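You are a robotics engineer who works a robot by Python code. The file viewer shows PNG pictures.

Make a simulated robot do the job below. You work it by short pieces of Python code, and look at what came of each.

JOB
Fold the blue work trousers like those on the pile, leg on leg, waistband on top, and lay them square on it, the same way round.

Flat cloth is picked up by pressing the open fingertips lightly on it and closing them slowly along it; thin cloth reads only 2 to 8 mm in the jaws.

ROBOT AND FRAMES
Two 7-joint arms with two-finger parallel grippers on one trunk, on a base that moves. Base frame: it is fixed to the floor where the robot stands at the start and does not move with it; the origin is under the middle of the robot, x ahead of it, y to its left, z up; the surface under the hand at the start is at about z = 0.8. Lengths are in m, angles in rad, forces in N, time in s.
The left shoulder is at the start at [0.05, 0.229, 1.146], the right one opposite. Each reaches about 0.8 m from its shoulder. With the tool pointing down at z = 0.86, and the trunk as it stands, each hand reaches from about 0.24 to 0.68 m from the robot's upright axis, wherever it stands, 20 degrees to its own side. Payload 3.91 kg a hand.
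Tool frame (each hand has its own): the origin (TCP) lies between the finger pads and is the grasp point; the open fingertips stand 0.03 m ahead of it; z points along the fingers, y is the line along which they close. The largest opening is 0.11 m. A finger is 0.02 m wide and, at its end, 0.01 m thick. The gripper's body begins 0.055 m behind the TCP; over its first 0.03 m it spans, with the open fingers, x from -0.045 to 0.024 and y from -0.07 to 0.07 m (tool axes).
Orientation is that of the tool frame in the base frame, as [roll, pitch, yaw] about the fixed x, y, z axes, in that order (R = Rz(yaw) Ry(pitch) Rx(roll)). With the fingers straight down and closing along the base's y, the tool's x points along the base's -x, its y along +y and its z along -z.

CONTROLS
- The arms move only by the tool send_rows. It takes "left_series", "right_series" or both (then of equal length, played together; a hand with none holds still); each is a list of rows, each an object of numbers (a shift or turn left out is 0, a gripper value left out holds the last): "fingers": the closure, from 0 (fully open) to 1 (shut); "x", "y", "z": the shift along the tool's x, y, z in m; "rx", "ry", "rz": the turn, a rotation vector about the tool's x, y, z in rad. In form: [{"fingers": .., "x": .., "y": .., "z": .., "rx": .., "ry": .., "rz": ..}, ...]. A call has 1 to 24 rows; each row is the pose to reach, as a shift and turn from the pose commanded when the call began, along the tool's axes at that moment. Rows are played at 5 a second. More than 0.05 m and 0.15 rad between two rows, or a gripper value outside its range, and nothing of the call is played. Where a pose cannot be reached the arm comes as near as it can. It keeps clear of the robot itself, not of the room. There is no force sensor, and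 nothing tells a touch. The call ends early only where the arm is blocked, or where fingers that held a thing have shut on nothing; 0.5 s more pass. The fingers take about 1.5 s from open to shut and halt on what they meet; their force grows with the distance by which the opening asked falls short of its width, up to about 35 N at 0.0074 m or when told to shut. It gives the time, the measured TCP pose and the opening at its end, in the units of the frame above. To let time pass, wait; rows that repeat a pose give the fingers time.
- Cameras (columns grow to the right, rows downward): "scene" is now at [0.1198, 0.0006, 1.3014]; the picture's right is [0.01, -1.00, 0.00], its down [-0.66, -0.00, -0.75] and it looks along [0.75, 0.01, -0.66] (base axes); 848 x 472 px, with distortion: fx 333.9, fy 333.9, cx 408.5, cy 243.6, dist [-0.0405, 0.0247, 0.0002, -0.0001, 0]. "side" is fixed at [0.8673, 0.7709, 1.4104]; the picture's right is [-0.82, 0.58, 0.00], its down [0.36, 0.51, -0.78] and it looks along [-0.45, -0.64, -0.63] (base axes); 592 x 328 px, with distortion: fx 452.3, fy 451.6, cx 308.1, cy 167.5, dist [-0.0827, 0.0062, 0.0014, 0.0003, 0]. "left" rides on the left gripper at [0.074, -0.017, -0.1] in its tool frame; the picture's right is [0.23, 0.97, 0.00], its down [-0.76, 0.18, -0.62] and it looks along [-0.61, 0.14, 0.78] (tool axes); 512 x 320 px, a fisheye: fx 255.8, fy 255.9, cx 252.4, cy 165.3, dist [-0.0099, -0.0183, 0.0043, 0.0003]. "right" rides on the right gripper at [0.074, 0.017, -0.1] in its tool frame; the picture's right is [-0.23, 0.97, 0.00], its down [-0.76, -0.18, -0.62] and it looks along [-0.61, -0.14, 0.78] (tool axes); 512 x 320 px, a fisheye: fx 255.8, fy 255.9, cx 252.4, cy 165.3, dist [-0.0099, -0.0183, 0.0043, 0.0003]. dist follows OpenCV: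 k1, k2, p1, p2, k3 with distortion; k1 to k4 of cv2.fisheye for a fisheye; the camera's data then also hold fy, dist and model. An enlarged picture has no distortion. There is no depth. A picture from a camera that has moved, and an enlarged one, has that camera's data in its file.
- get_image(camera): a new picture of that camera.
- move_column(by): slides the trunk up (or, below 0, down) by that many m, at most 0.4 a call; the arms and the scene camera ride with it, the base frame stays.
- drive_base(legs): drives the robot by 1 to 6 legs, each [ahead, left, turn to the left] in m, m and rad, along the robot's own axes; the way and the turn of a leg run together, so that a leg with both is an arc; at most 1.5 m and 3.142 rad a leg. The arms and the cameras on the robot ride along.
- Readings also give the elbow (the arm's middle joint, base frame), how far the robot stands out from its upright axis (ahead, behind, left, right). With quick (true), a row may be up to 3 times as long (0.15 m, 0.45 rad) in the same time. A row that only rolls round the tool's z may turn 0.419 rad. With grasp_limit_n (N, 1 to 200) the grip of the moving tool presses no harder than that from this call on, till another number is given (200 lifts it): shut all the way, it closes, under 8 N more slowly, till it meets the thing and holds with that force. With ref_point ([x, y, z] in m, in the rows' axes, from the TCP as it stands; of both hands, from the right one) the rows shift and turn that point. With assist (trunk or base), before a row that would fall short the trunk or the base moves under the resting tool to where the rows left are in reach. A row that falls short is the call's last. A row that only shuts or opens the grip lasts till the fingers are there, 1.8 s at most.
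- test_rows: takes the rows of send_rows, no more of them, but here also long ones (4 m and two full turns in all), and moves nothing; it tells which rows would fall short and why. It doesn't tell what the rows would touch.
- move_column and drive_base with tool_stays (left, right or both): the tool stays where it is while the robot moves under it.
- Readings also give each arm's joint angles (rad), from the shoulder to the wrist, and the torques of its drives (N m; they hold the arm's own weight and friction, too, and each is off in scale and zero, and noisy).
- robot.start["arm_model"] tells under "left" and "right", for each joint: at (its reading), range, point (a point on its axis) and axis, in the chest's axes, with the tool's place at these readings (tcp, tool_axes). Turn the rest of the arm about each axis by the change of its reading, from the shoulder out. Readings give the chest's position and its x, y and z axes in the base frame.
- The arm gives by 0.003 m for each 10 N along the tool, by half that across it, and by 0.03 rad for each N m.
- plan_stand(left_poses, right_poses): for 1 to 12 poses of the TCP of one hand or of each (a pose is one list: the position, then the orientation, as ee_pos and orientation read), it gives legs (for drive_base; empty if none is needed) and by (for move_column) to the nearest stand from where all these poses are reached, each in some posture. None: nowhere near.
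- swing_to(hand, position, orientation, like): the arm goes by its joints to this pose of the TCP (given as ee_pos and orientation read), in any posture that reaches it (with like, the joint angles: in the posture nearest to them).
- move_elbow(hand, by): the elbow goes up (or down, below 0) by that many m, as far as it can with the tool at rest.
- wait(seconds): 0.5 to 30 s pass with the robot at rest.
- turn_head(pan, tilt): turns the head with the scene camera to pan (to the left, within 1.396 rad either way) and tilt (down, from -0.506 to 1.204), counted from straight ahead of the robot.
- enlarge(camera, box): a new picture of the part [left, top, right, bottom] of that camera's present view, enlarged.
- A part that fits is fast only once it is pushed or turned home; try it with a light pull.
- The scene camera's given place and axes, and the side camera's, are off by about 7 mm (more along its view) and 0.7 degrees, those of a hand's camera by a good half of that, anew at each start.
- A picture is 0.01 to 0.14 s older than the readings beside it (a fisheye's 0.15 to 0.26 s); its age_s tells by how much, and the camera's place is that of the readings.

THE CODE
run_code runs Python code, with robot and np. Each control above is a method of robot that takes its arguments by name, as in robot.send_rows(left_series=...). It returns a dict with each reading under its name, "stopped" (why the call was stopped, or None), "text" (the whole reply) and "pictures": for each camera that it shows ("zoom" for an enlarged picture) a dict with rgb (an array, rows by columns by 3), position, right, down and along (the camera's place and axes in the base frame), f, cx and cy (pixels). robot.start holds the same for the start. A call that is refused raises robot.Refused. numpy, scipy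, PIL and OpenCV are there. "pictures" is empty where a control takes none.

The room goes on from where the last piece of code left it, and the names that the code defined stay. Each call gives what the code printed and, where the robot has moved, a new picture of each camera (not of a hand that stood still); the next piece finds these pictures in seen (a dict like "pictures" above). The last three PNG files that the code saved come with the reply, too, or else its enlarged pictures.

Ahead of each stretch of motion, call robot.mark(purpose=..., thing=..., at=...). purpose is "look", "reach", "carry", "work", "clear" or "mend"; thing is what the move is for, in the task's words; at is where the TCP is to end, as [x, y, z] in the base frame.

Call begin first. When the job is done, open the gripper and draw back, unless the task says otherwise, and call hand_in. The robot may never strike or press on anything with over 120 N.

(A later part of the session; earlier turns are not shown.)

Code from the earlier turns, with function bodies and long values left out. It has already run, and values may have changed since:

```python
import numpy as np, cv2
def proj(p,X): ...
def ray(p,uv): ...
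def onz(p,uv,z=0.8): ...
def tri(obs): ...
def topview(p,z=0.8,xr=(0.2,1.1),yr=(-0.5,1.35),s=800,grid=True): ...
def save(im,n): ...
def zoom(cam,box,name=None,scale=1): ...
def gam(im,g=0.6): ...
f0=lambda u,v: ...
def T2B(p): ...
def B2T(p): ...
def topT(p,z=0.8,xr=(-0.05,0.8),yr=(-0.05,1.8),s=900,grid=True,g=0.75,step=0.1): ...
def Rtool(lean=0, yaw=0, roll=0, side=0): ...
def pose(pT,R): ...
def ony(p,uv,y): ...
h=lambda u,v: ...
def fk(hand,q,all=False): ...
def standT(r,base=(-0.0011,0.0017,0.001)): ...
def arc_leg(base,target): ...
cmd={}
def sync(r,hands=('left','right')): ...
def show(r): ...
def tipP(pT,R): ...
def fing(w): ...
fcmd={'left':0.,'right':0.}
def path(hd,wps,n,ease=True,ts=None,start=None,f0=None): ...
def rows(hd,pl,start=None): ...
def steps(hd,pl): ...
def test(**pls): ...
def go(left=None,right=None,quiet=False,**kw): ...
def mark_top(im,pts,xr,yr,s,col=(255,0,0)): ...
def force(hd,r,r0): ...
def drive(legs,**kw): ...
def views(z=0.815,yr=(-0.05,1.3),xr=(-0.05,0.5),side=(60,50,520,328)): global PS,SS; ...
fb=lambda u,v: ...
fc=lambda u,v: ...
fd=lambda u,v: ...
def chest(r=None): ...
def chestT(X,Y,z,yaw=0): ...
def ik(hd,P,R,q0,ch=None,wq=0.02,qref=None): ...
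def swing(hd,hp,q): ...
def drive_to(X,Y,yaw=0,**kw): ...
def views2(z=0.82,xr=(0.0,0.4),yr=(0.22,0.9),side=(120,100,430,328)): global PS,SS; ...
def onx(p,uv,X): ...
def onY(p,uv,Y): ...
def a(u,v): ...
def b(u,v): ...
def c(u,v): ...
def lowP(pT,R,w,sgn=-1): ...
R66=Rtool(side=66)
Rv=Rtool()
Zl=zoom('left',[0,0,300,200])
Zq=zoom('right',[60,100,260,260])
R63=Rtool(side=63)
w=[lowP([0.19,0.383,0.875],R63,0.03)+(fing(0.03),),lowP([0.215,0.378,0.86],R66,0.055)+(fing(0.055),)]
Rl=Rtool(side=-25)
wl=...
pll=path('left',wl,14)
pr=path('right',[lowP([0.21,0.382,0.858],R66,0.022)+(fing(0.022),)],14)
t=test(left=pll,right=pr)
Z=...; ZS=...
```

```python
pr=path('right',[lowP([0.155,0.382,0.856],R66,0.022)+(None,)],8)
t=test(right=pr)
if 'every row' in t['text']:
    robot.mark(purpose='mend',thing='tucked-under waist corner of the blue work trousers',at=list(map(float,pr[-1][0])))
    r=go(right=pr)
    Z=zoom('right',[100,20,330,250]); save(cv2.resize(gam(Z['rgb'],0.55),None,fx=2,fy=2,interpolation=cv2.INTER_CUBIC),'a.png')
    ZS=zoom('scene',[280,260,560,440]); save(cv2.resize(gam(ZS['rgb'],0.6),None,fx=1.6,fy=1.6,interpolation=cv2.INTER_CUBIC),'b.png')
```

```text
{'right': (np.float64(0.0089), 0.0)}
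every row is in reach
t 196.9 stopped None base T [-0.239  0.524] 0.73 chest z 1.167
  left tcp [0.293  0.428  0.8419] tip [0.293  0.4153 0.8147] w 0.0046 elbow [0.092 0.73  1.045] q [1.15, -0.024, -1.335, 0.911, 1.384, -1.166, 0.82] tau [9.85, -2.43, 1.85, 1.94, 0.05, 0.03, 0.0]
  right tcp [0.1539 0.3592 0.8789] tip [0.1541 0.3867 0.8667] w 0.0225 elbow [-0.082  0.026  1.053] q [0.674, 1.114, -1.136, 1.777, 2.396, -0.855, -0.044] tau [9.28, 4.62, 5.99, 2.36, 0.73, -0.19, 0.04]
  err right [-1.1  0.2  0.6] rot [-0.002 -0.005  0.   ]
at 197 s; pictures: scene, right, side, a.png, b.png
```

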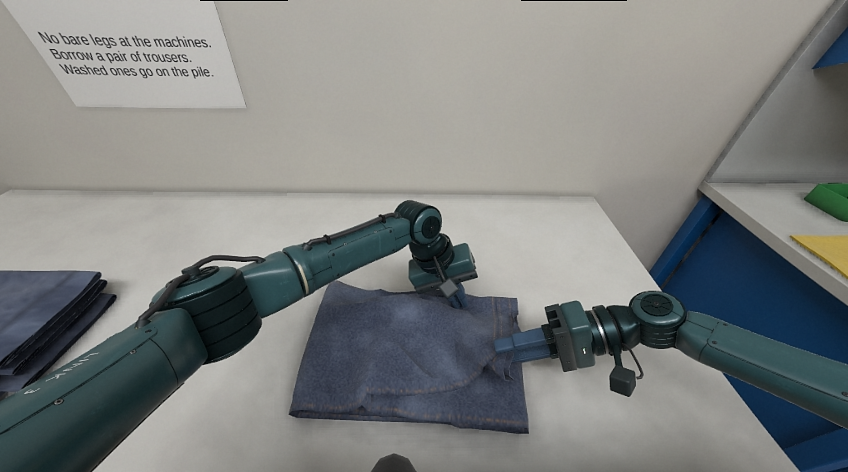

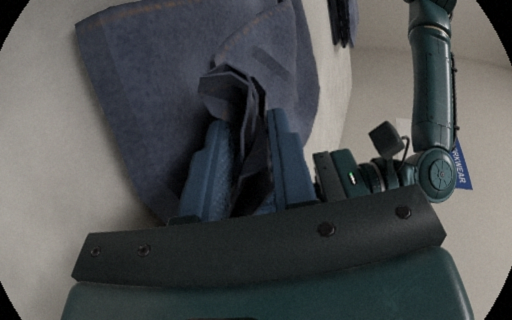

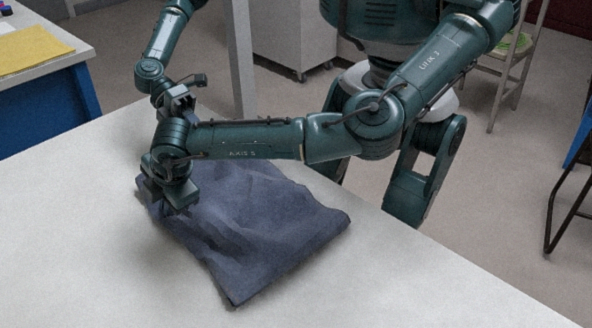

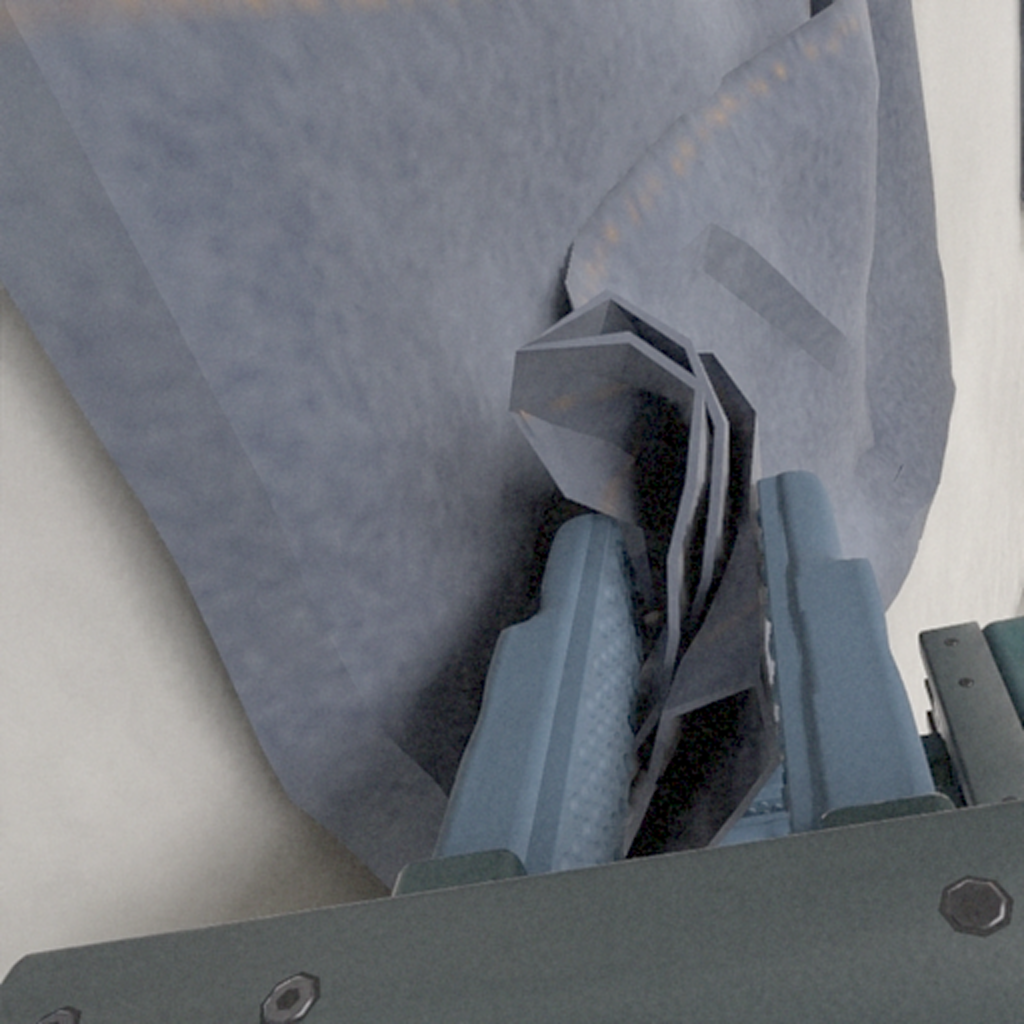

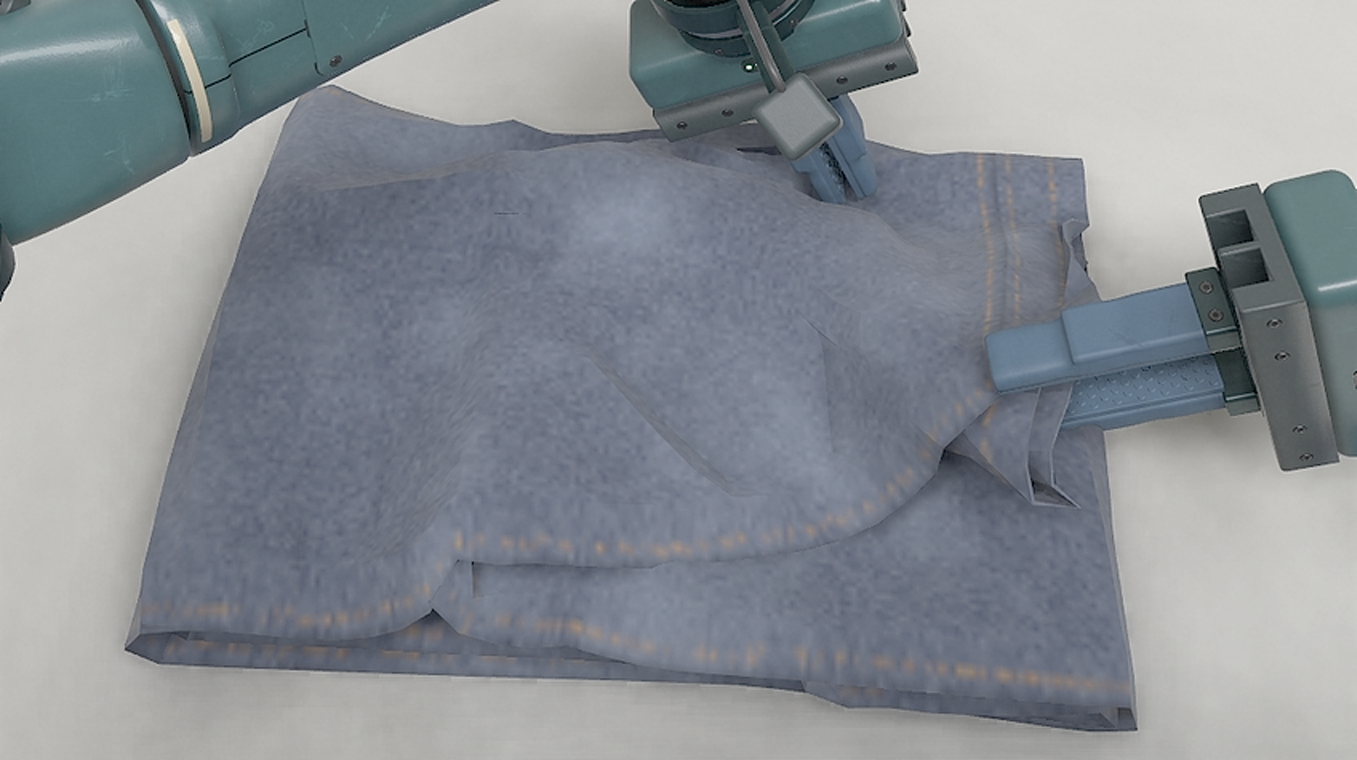

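```python
Zq=zoom('right',[180,45,300,165]); save(cv2.resize(gam(Zq['rgb'],0.42),None,fx=2,fy=2,interpolation=cv2.INTER_CUBIC),'a.png')
Z2=zoom('scene',[460,325,550,395]); save(cv2.resize(gam(Z2['rgb'],0.5),None,fx=1.6,fy=1.6,interpolation=cv2.INTER_CUBIC),'b.png')
Zl=zoom('left',[20,0,260,160]); save(cv2.resize(gam(Zl['rgb'],0.55),None,fx=1.6,fy=1.6,interpolation=cv2.INTER_CUBIC),'c.png')
for n,(u,v) in dict(c1=((518,352),(1079,506)),c2=((610,297),(1033,502)),c3=((632,338),(1053,483)),c4=((697,385),(1054,432)),up=((663,713),(1100,300))).items():
    X,e=tri([(Z,a(*u)[0]),(ZS,b(*v)[0])]);print(n,B2T(X).round(4),e)
```

```text
c1 [0.1126 0.3712 0.8548] [array([-4.4, -5.3]), array([-0.5, -3.3])]
c2 [0.1117 0.3884 0.8601] [array([-4.8, -6.2]), array([-0.5, -4.1])]
c3 [0.1155 0.3818 0.8661] [array([-4.8, -6.3]), array([-0.3, -4. ])]
c4 [0.1253 0.3812 0.8761] [array([2.2, 3.1]), array([0., 2.])]
up [0.1719 0.3555 0.8742] [array([15.5, 20.8]), array([-3.3, 13.3])]
at 197 s; pictures: a.png, b.png, c.png
```

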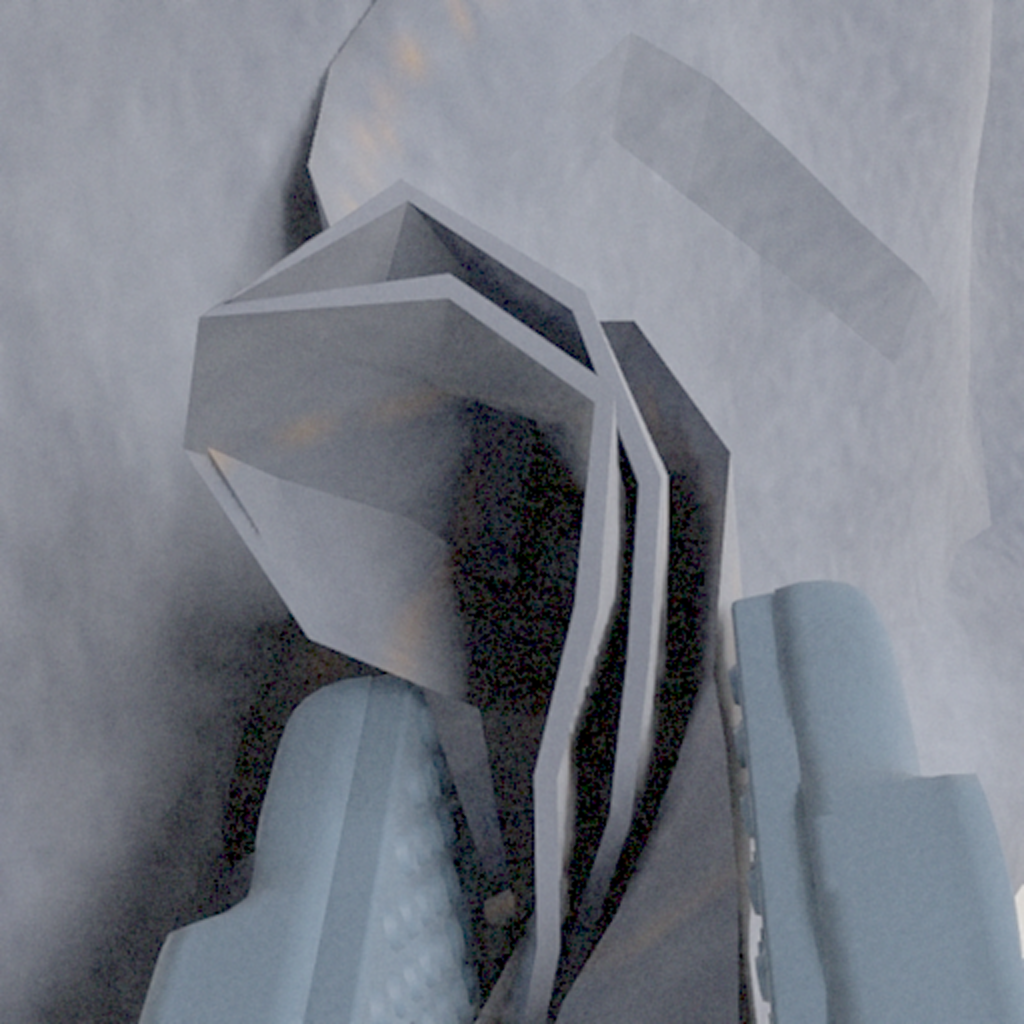

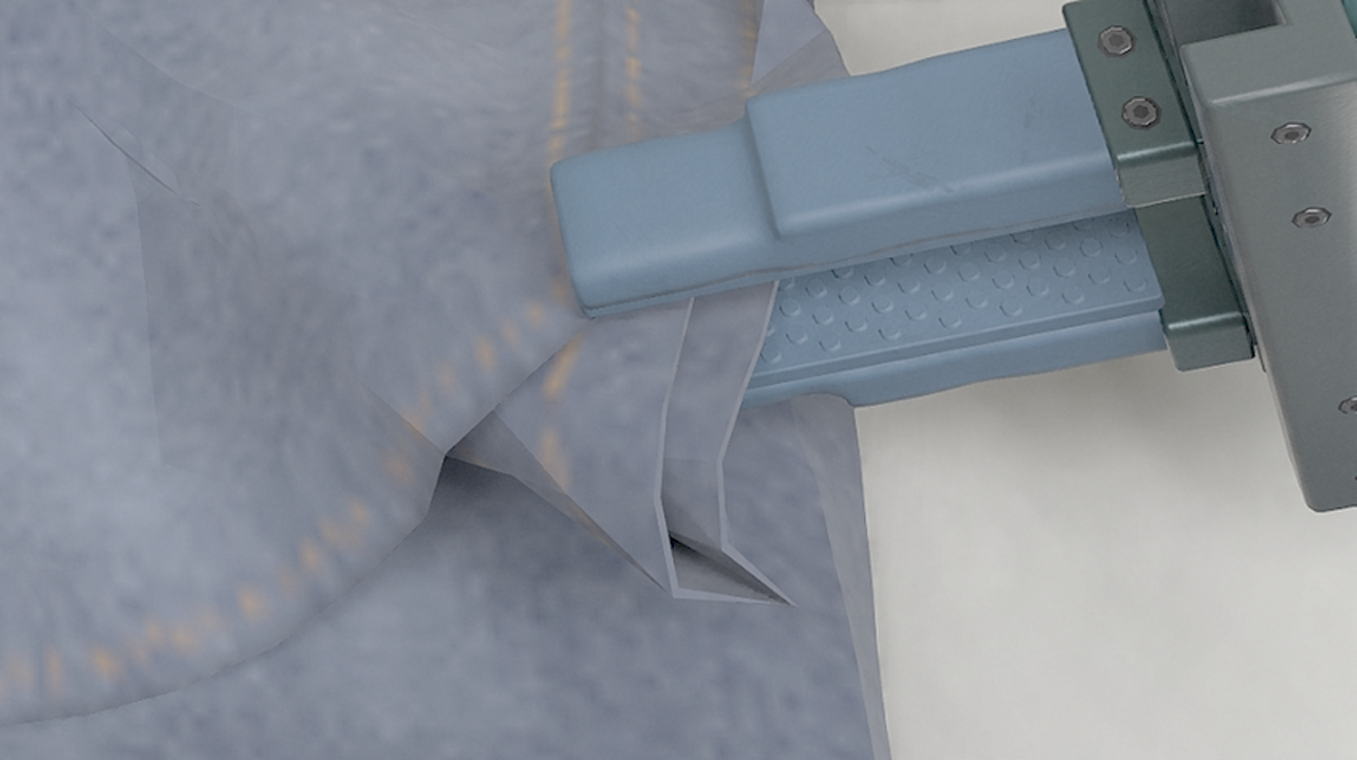

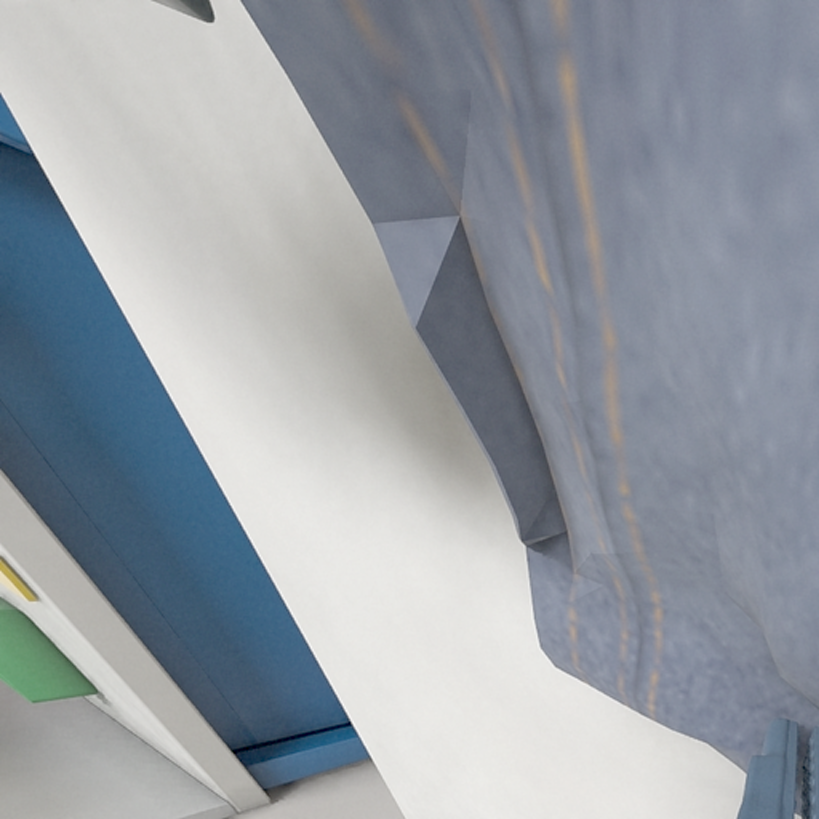

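```python
w=[lowP([0.155,0.392,0.864],R66,0.035)+(fing(0.035),),lowP([0.148,0.406,0.863],R66,0.035)+(None,),lowP([0.118,0.410,0.858],R66,0.035)+(None,)]
pr=path('right',w,10)
t=test(right=pr)
if 'every row' in t['text']:
    r=go(right=pr)
    Z=zoom('right',[120,30,320,230]); save(cv2.resize(gam(Z['rgb'],0.5),None,fx=2,fy=2,interpolation=cv2.INTER_CUBIC),'a.png')
    ZS=zoom('scene',[280,260,560,440]); save(cv2.resize(gam(ZS['rgb'],0.6),None,fx=1.6,fy=1.6,interpolation=cv2.INTER_CUBIC),'b.png')
```

```text
{'right': (np.float64(0.0093), 0.0)}
every row is in reach
t 199.4 stopped None base T [-0.239  0.524] 0.73 chest z 1.167
  left tcp [0.293  0.4281 0.8419] tip [0.293  0.4154 0.8147] w 0.0046 elbow [0.092 0.73  1.045] q [1.15, -0.024, -1.335, 0.911, 1.384, -1.166, 0.82] tau [10.02, -2.62, 1.76, 1.6, 0.07, 0.03, 0.0]
  right tcp [0.1169 0.3895 0.8869] tip [0.1168 0.4169 0.8747] w 0.0336 elbow [-0.092  0.021  1.056] q [0.641, 1.148, -1.159, 1.951, 2.318, -0.728, 0.042] tau [8.03, 4.7, 5.96, 3.8, 0.7, -0.02, 0.01]
  err right [-1.1 -0.2  0.7] rot [ 0.     0.002 -0.003]
at 200 s; pictures: scene, right, side, a.png, b.png
```

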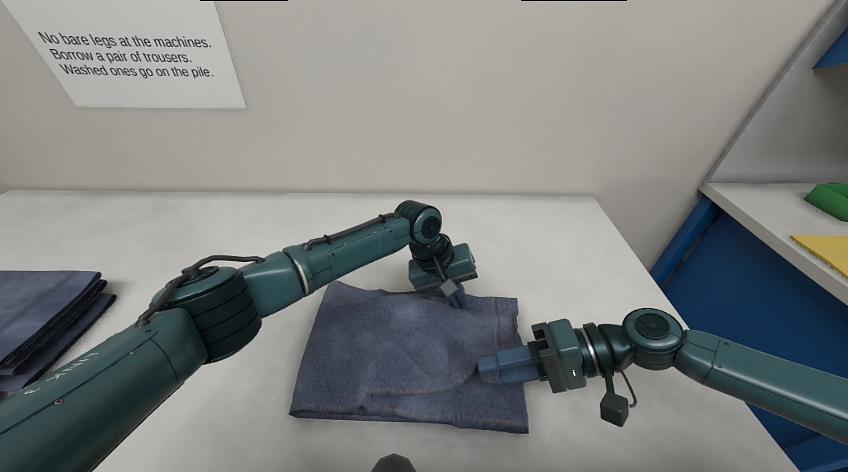

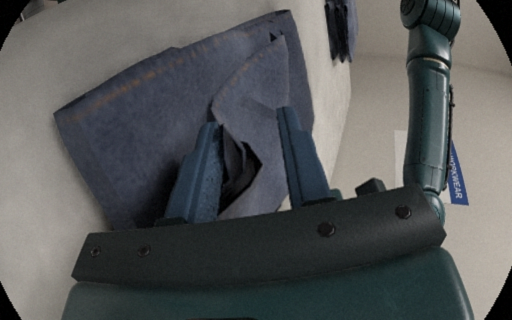

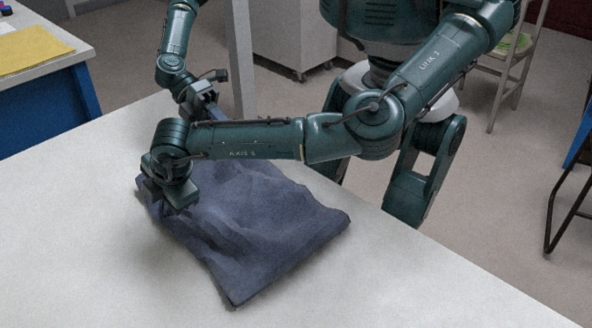

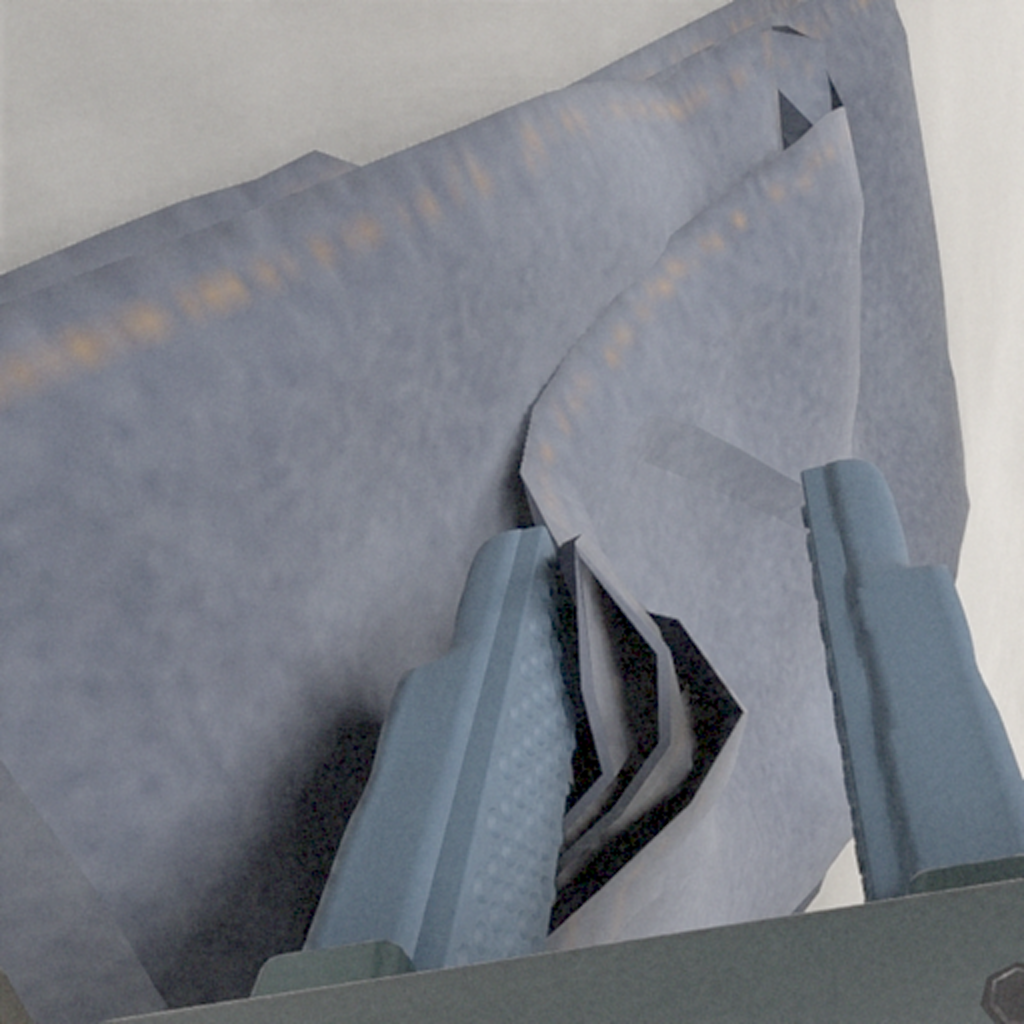

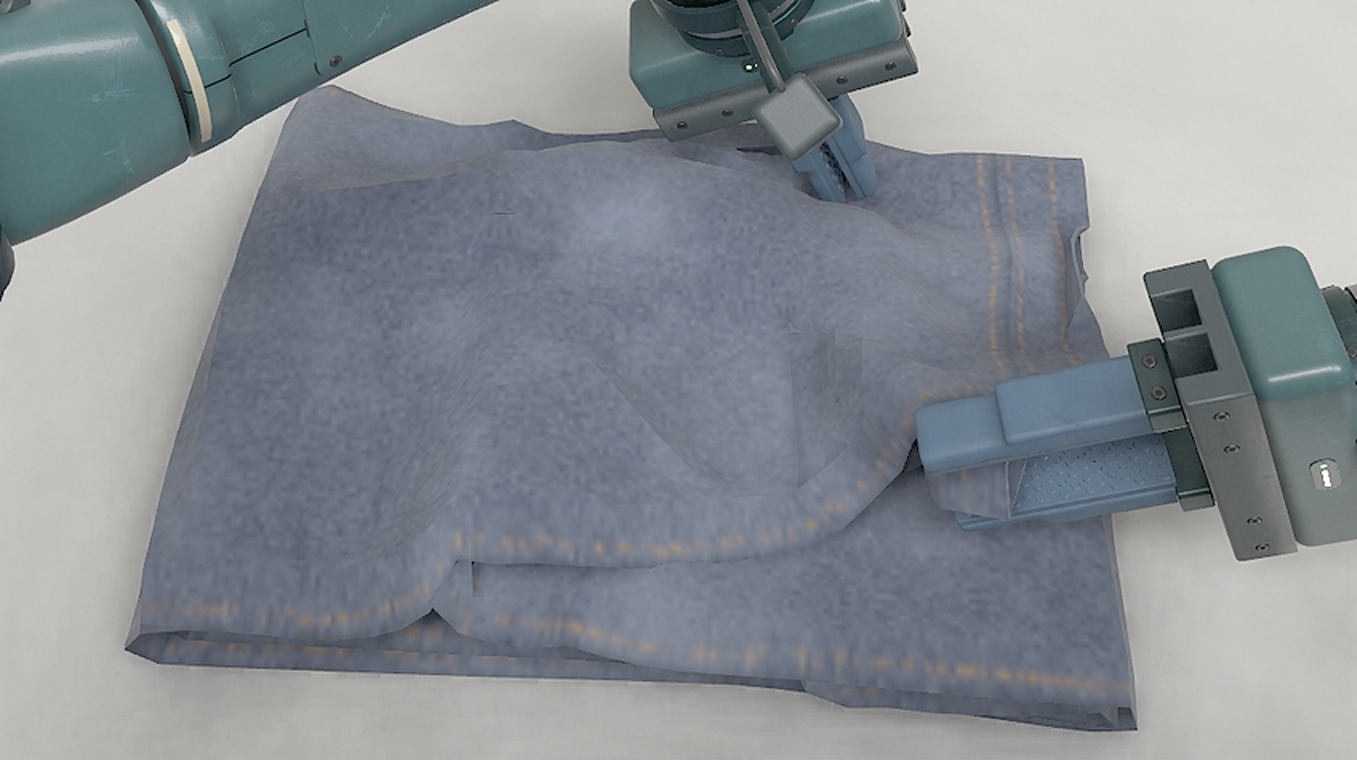

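```python
pl=[]
for i,wd in enumerate(np.linspace(0.035,0.004,5)[1:]):
    pl.append(lowP([0.120,0.412,0.858],R66,wd)+(fing(wd) if i<3 else 1.0,))
pl.append(pl[-1]);pl.append(pl[-1])
pl2=path('right',[tipP([0.115,0.39,0.895],Rtool(side=64))+(1.0,),tipP([0.11,0.362,0.905],Rtool(side=64))+(1.0,)],8,start=pl[-1][:2],f0=1.0)
t=test(right=pl+pl2)
if 'every row' in t['text']:
    robot.mark(purpose='mend',thing='tucked-under waist corner of the blue work trousers',at=list(map(float,pl2[-1][0])))
    r=go(right=pl+pl2)
    Z=zoom('right',[140,0,360,220]); save(cv2.resize(gam(Z['rgb'],0.5),None,fx=2,fy=2,interpolation=cv2.INTER_CUBIC),'a.png')
    ZS=zoom('scene',[280,260,560,440]); save(cv2.resize(gam(ZS['rgb'],0.6),None,fx=1.6,fy=1.6,interpolation=cv2.INTER_CUBIC),'b.png')
```

```text
{'right': (np.float64(0.0111), 0.01)}
every row is in reach
t 202.8 stopped None base T [-0.239  0.524] 0.73 chest z 1.1669
  left tcp [0.2921 0.4268 0.8418] tip [0.2921 0.4141 0.8146] w 0.0042 elbow [0.092 0.728 1.045] q [1.15, -0.026, -1.333, 0.911, 1.388, -1.166, 0.82] tau [10.36, -1.2, 2.06, 0.61, -0.53, 0.02, -0.01]
  right tcp [0.1099 0.3358 0.9181] tip [0.1098 0.3628 0.905 ] w 0.0036 elbow [-0.122 -0.     1.097] q [0.623, 1.323, -1.075, 1.993, 2.426, -0.834, -0.01] tau [6.89, 6.59, 6.47, 3.59, 0.92, -0.6, 0.09]
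  err right [-0.1  0.8 -0.1] rot [-0.004  0.001 -0.003]
at 203 s; pictures: scene, right, side, a.png, b.png
```

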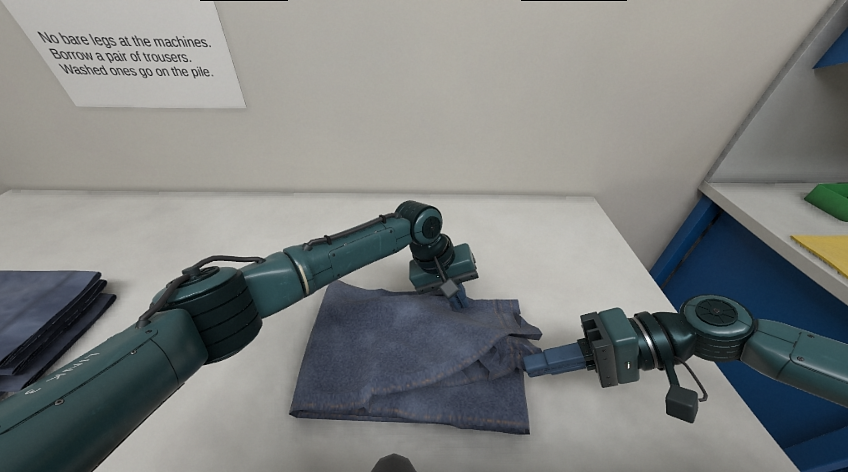

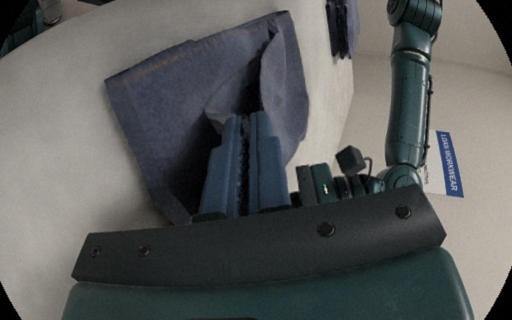

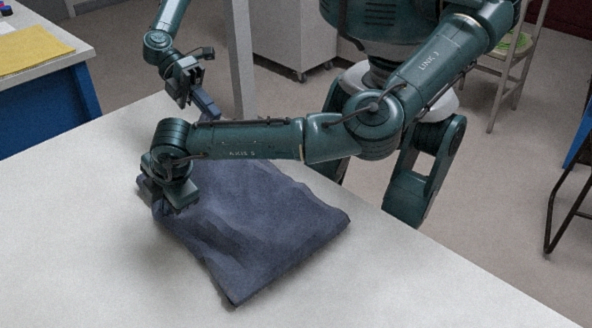

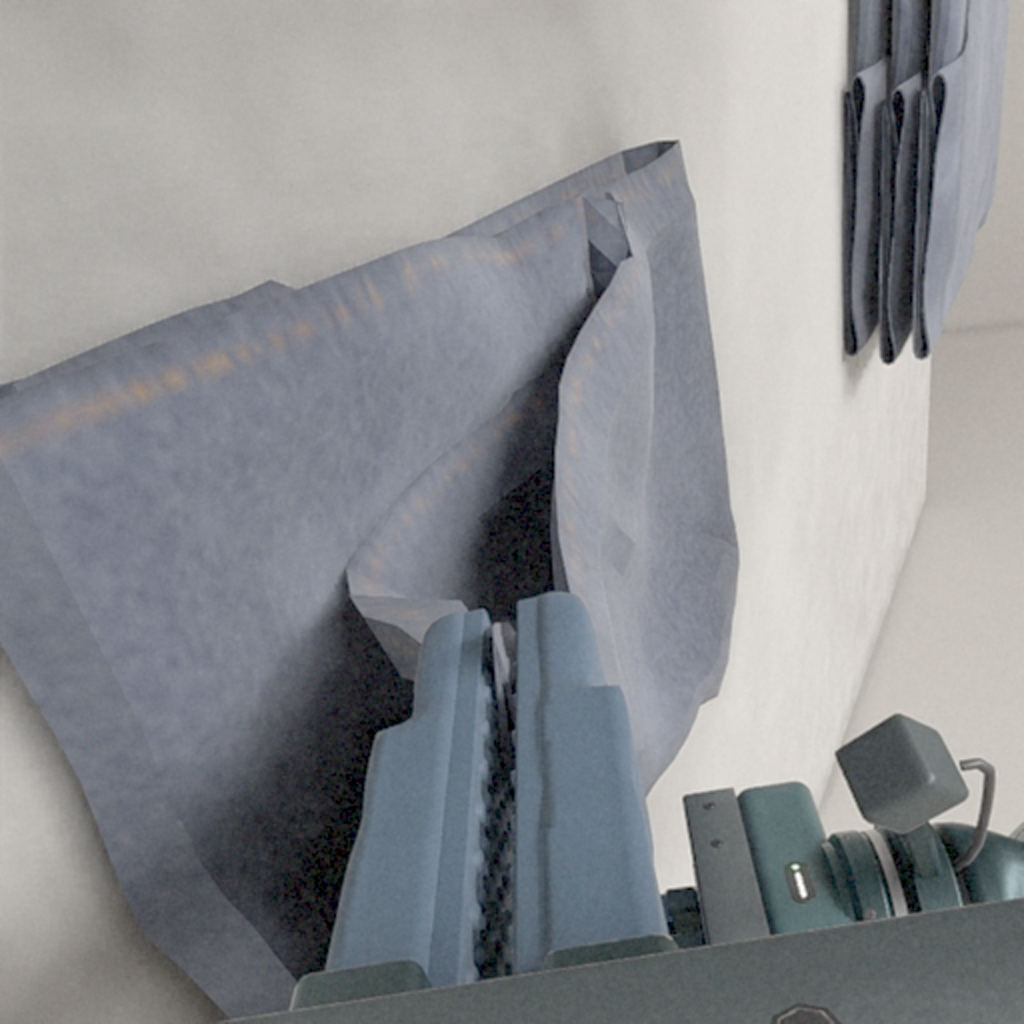

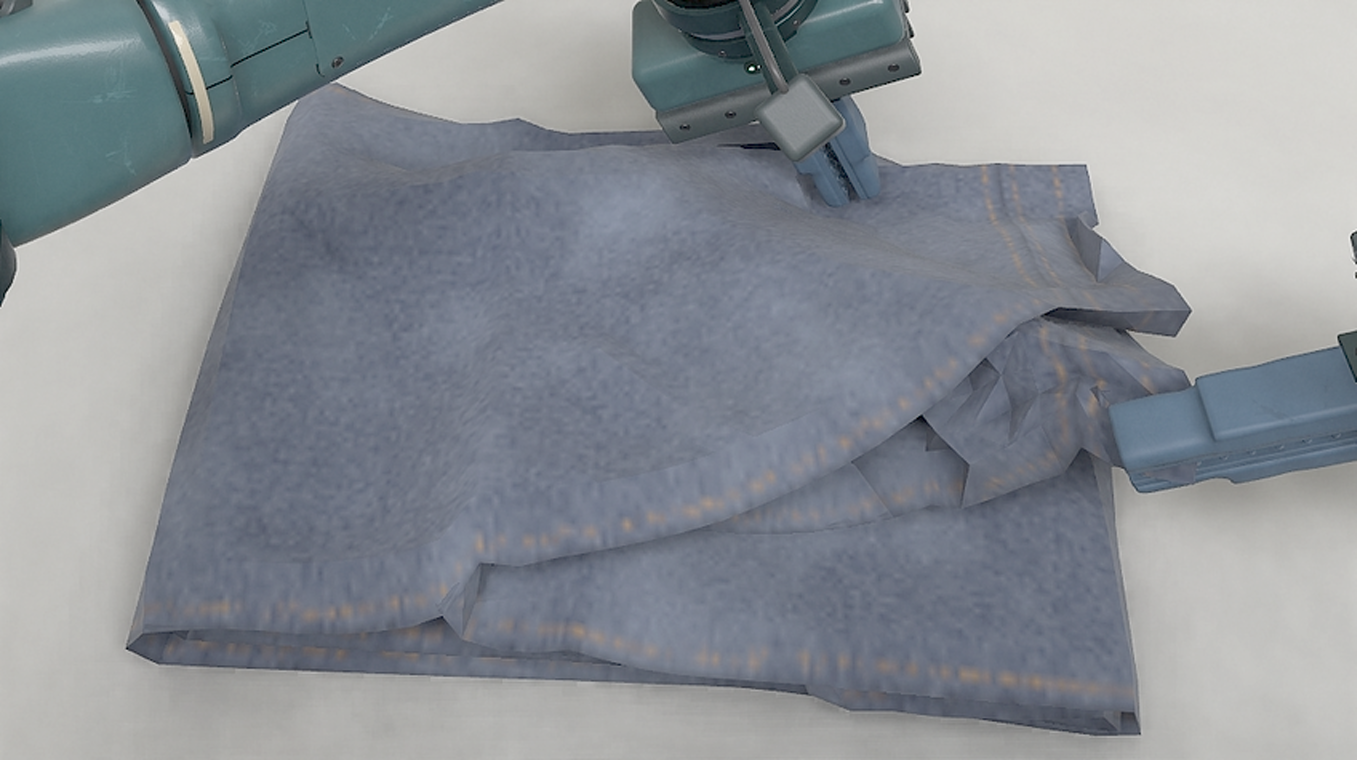

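```python
Z2=zoom('scene',[450,305,550,385]); save(cv2.resize(gam(Z2['rgb'],0.5),None,fx=1.7,fy=1.7,interpolation=cv2.INTER_CUBIC),'b.png')
Zl=zoom('left',[0,0,260,160]); save(cv2.resize(gam(Zl['rgb'],0.55),None,fx=1.6,fy=1.6,interpolation=cv2.INTER_CUBIC),'c.png')
Zd=zoom('side',[170,90,280,190]); save(cv2.resize(gam(Zd['rgb'],0.55),None,fx=2,fy=2,interpolation=cv2.INTER_CUBIC),'a.png')
```

```text
at 203 s; pictures: b.png, c.png, a.png
```

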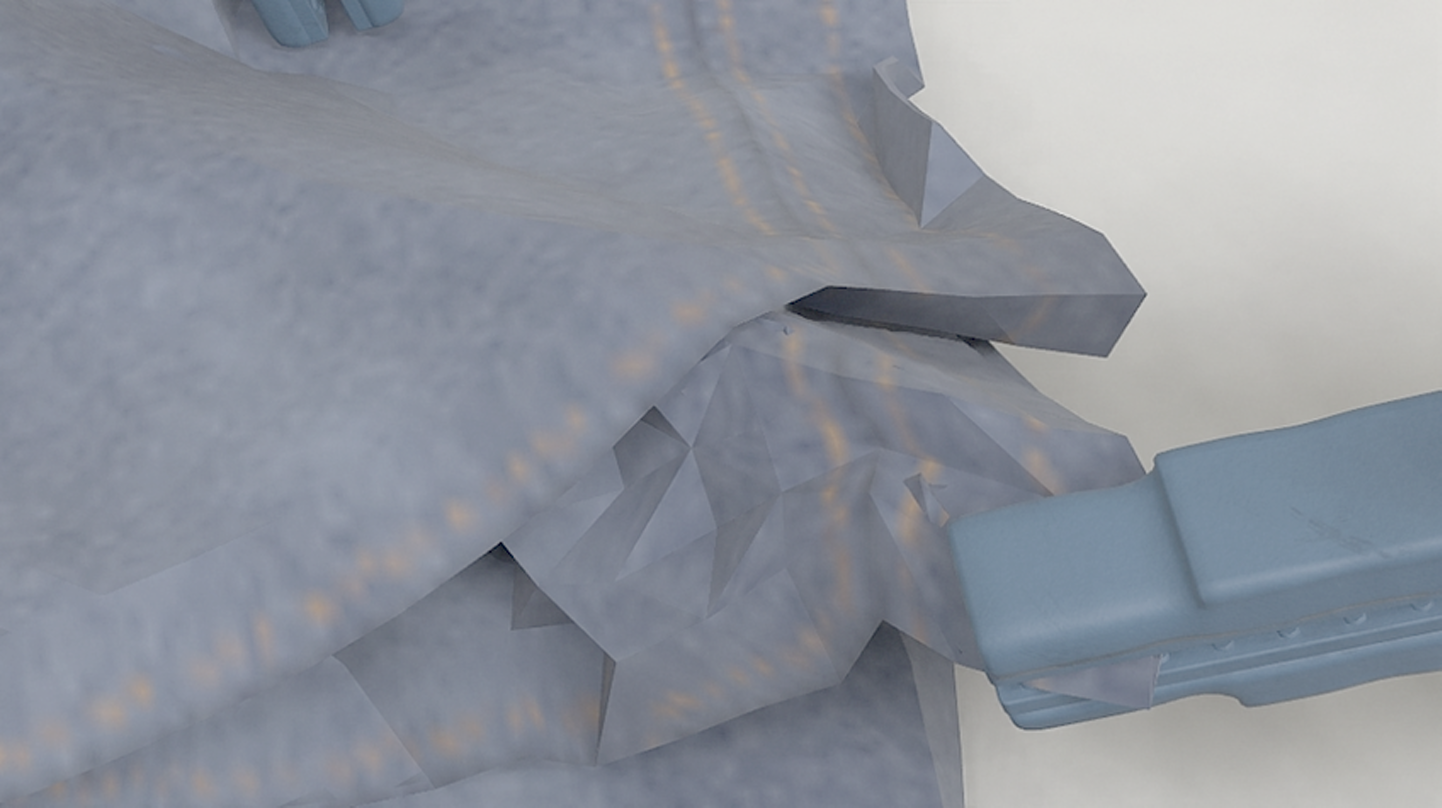

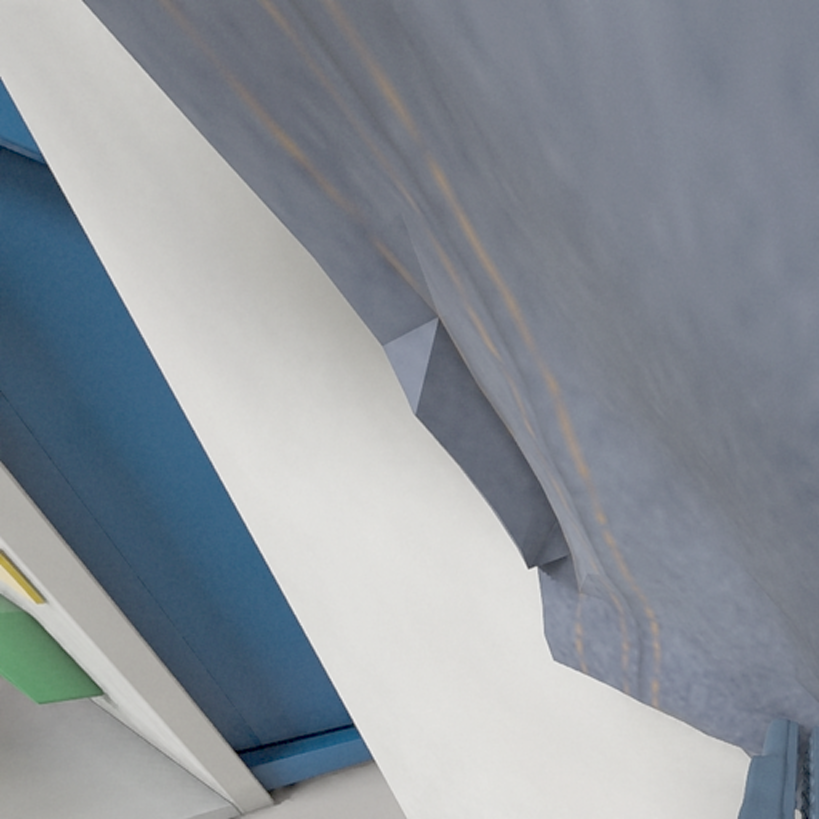

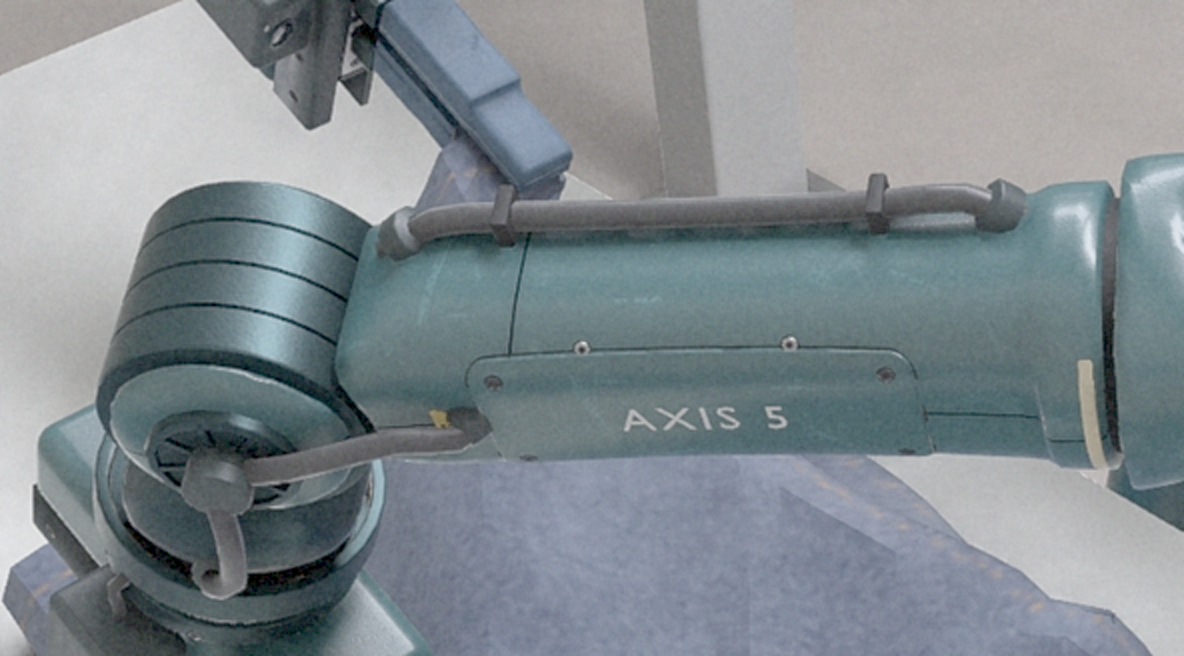

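```python
pl=path('right',[tipP([0.114,0.35,0.868],Rtool(side=65))+(None,),tipP([0.118,0.347,0.84],R66)+(None,)],7)
t=test(right=pl)
if 'every row' in t['text']:
    robot.mark(purpose='mend',thing='waist corner of the blue work trousers, laid flat',at=list(map(float,pl[-1][0])))
    r=go(right=pl)
    ZS=zoom('scene',[280,260,560,440]); save(cv2.resize(gam(ZS['rgb'],0.6),None,fx=1.6,fy=1.6,interpolation=cv2.INTER_CUBIC),'b.png')
    save(topT(ZS,0.83,xr=(0.0,0.38),yr=(0.25,0.75),s=1900,step=0.05),'t1.png')
```

```text
{'right': (np.float64(0.0127), 0.007)}
every row is in reach
t 204.7 stopped None base T [-0.239  0.524] 0.73 chest z 1.1667
  left tcp [0.2921 0.4268 0.8416] tip [0.2921 0.4141 0.8144] w 0.0044 elbow [0.092 0.728 1.044] q [1.15, -0.026, -1.333, 0.911, 1.386, -1.164, 0.82] tau [10.8, -1.06, 1.79, 0.98, -0.32, -0.11, 0.0]
  right tcp [0.1167 0.3193 0.853 ] tip [0.1165 0.3467 0.8408] w 0.0036 elbow [-0.113  0.011  1.066] q [0.548, 1.223, -1.127, 1.78, 2.505, -0.887, -0.243] tau [7.58, 6.97, 5.99, 2.88, 0.59, -0.05, 0.16]
  err right [-1.3 -0.3  0.8] rot [-0.002  0.005  0.003]
at 205 s; pictures: scene, right, side, b.png, t1.png
```

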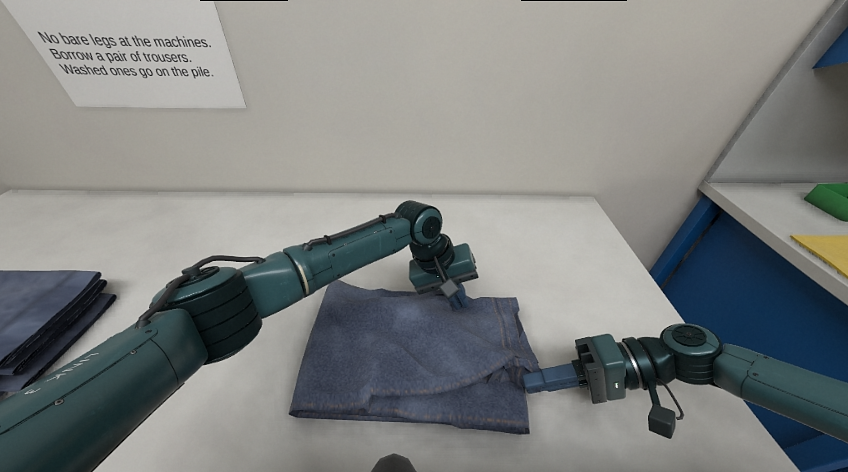

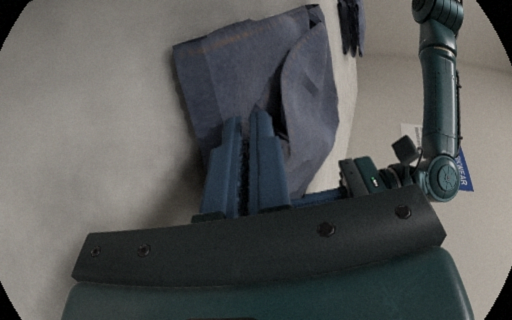

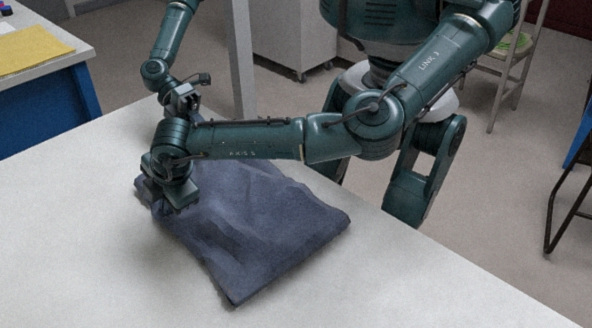

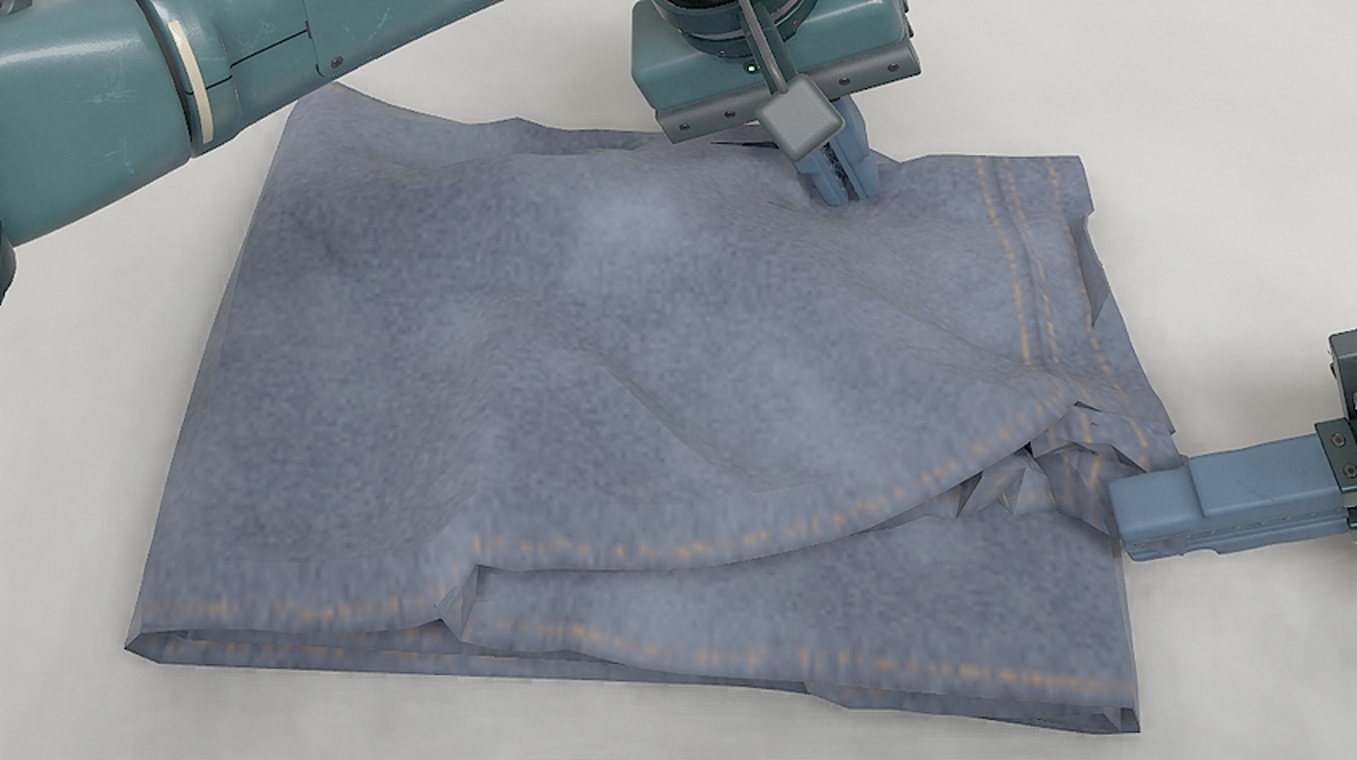

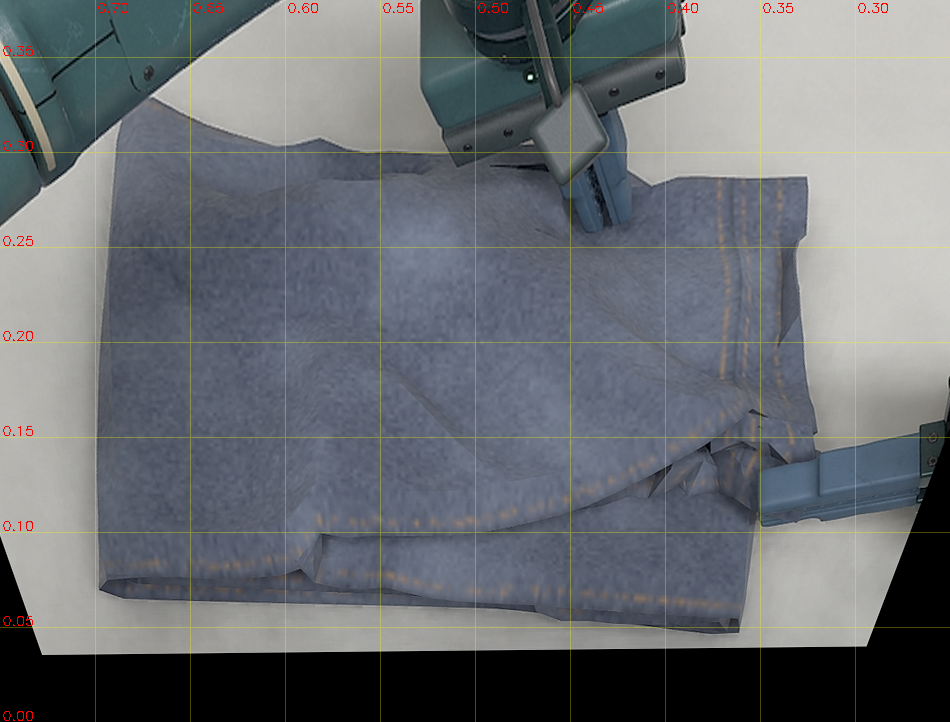

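```python
robot.mark(purpose='clear',thing='waist corner of the blue work trousers',at=list(map(float,lowP([0.15,0.275,0.835],R66,0.075)[0])))
a0=[lowP([0.118,0.345,0.838],R66,0.016)+(fing(0.016),),lowP([0.118,0.343,0.838],R66,0.03)+(fing(0.03),)]
b0=path('right',[lowP([0.118,0.305,0.838],R66,0.045)+(fing(0.045),),lowP([0.15,0.275,0.835],R66,0.075)+(fing(0.075),)],12,start=a0[-1][:2],f0=fing(0.03))
l0=[cmd['left']+(fcmd['left'],)]*4
wl=[tipP([0.292,0.43,0.875],Rtool(side=-18))+(fing(0.02),),tipP([0.25,0.45,0.915],Rtool(side=-7))+(fing(0.07),),tipP([0.20,0.46,0.905],Rv)+(0.0,)]
l1=path('left',wl,10)
t=test(left=l0+l1,right=a0+b0)
if 'every row' in t['text']:
    r=go(left=l0+l1,right=a0+b0)
    Z=zoom('right',[100,0,380,280]); save(cv2.resize(gam(Z['rgb'],0.55),None,fx=2,fy=2,interpolation=cv2.INTER_CUBIC),'a.png')
    views2(z=0.83,yr=(0.22,0.9),side=(120,100,430,328))
```

```text
{'left': (np.float64(0.0261), 0.071), 'right': (np.float64(0.0081), 0.0)}
every row is in reach
t 208.2 stopped None base T [-0.239  0.524] 0.73 chest z 1.1671
  left tcp [0.2003 0.4599 0.9351] tip [0.2004 0.46   0.9051] w 0.1098 elbow [0.113 0.747 1.112] q [1.386, 0.033, -1.473, 1.401, 1.37, -1.63, 1.346] tau [13.08, -1.05, 5.7, 1.13, 0.07, 0.04, 0.0]
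  right tcp [0.1501 0.2625 0.8816] tip [0.15   0.2899 0.8694] w 0.0754 elbow [-0.112  0.007  1.08 ] q [0.602, 1.255, -1.052, 1.632, 2.55, -1.091, -0.244] tau [8.22, 7.55, 5.99, 1.85, 0.84, -0.14, 0.08]
  err left [ 0.3 -0.1  0.1] rot [-0.002 -0.002 -0.003]
  err right [ 0.1 -0.3  0.1] rot [ 0.     0.003 -0.001]
at 208 s; pictures: scene, right, left, side, a.png, t1.png, z.png
```

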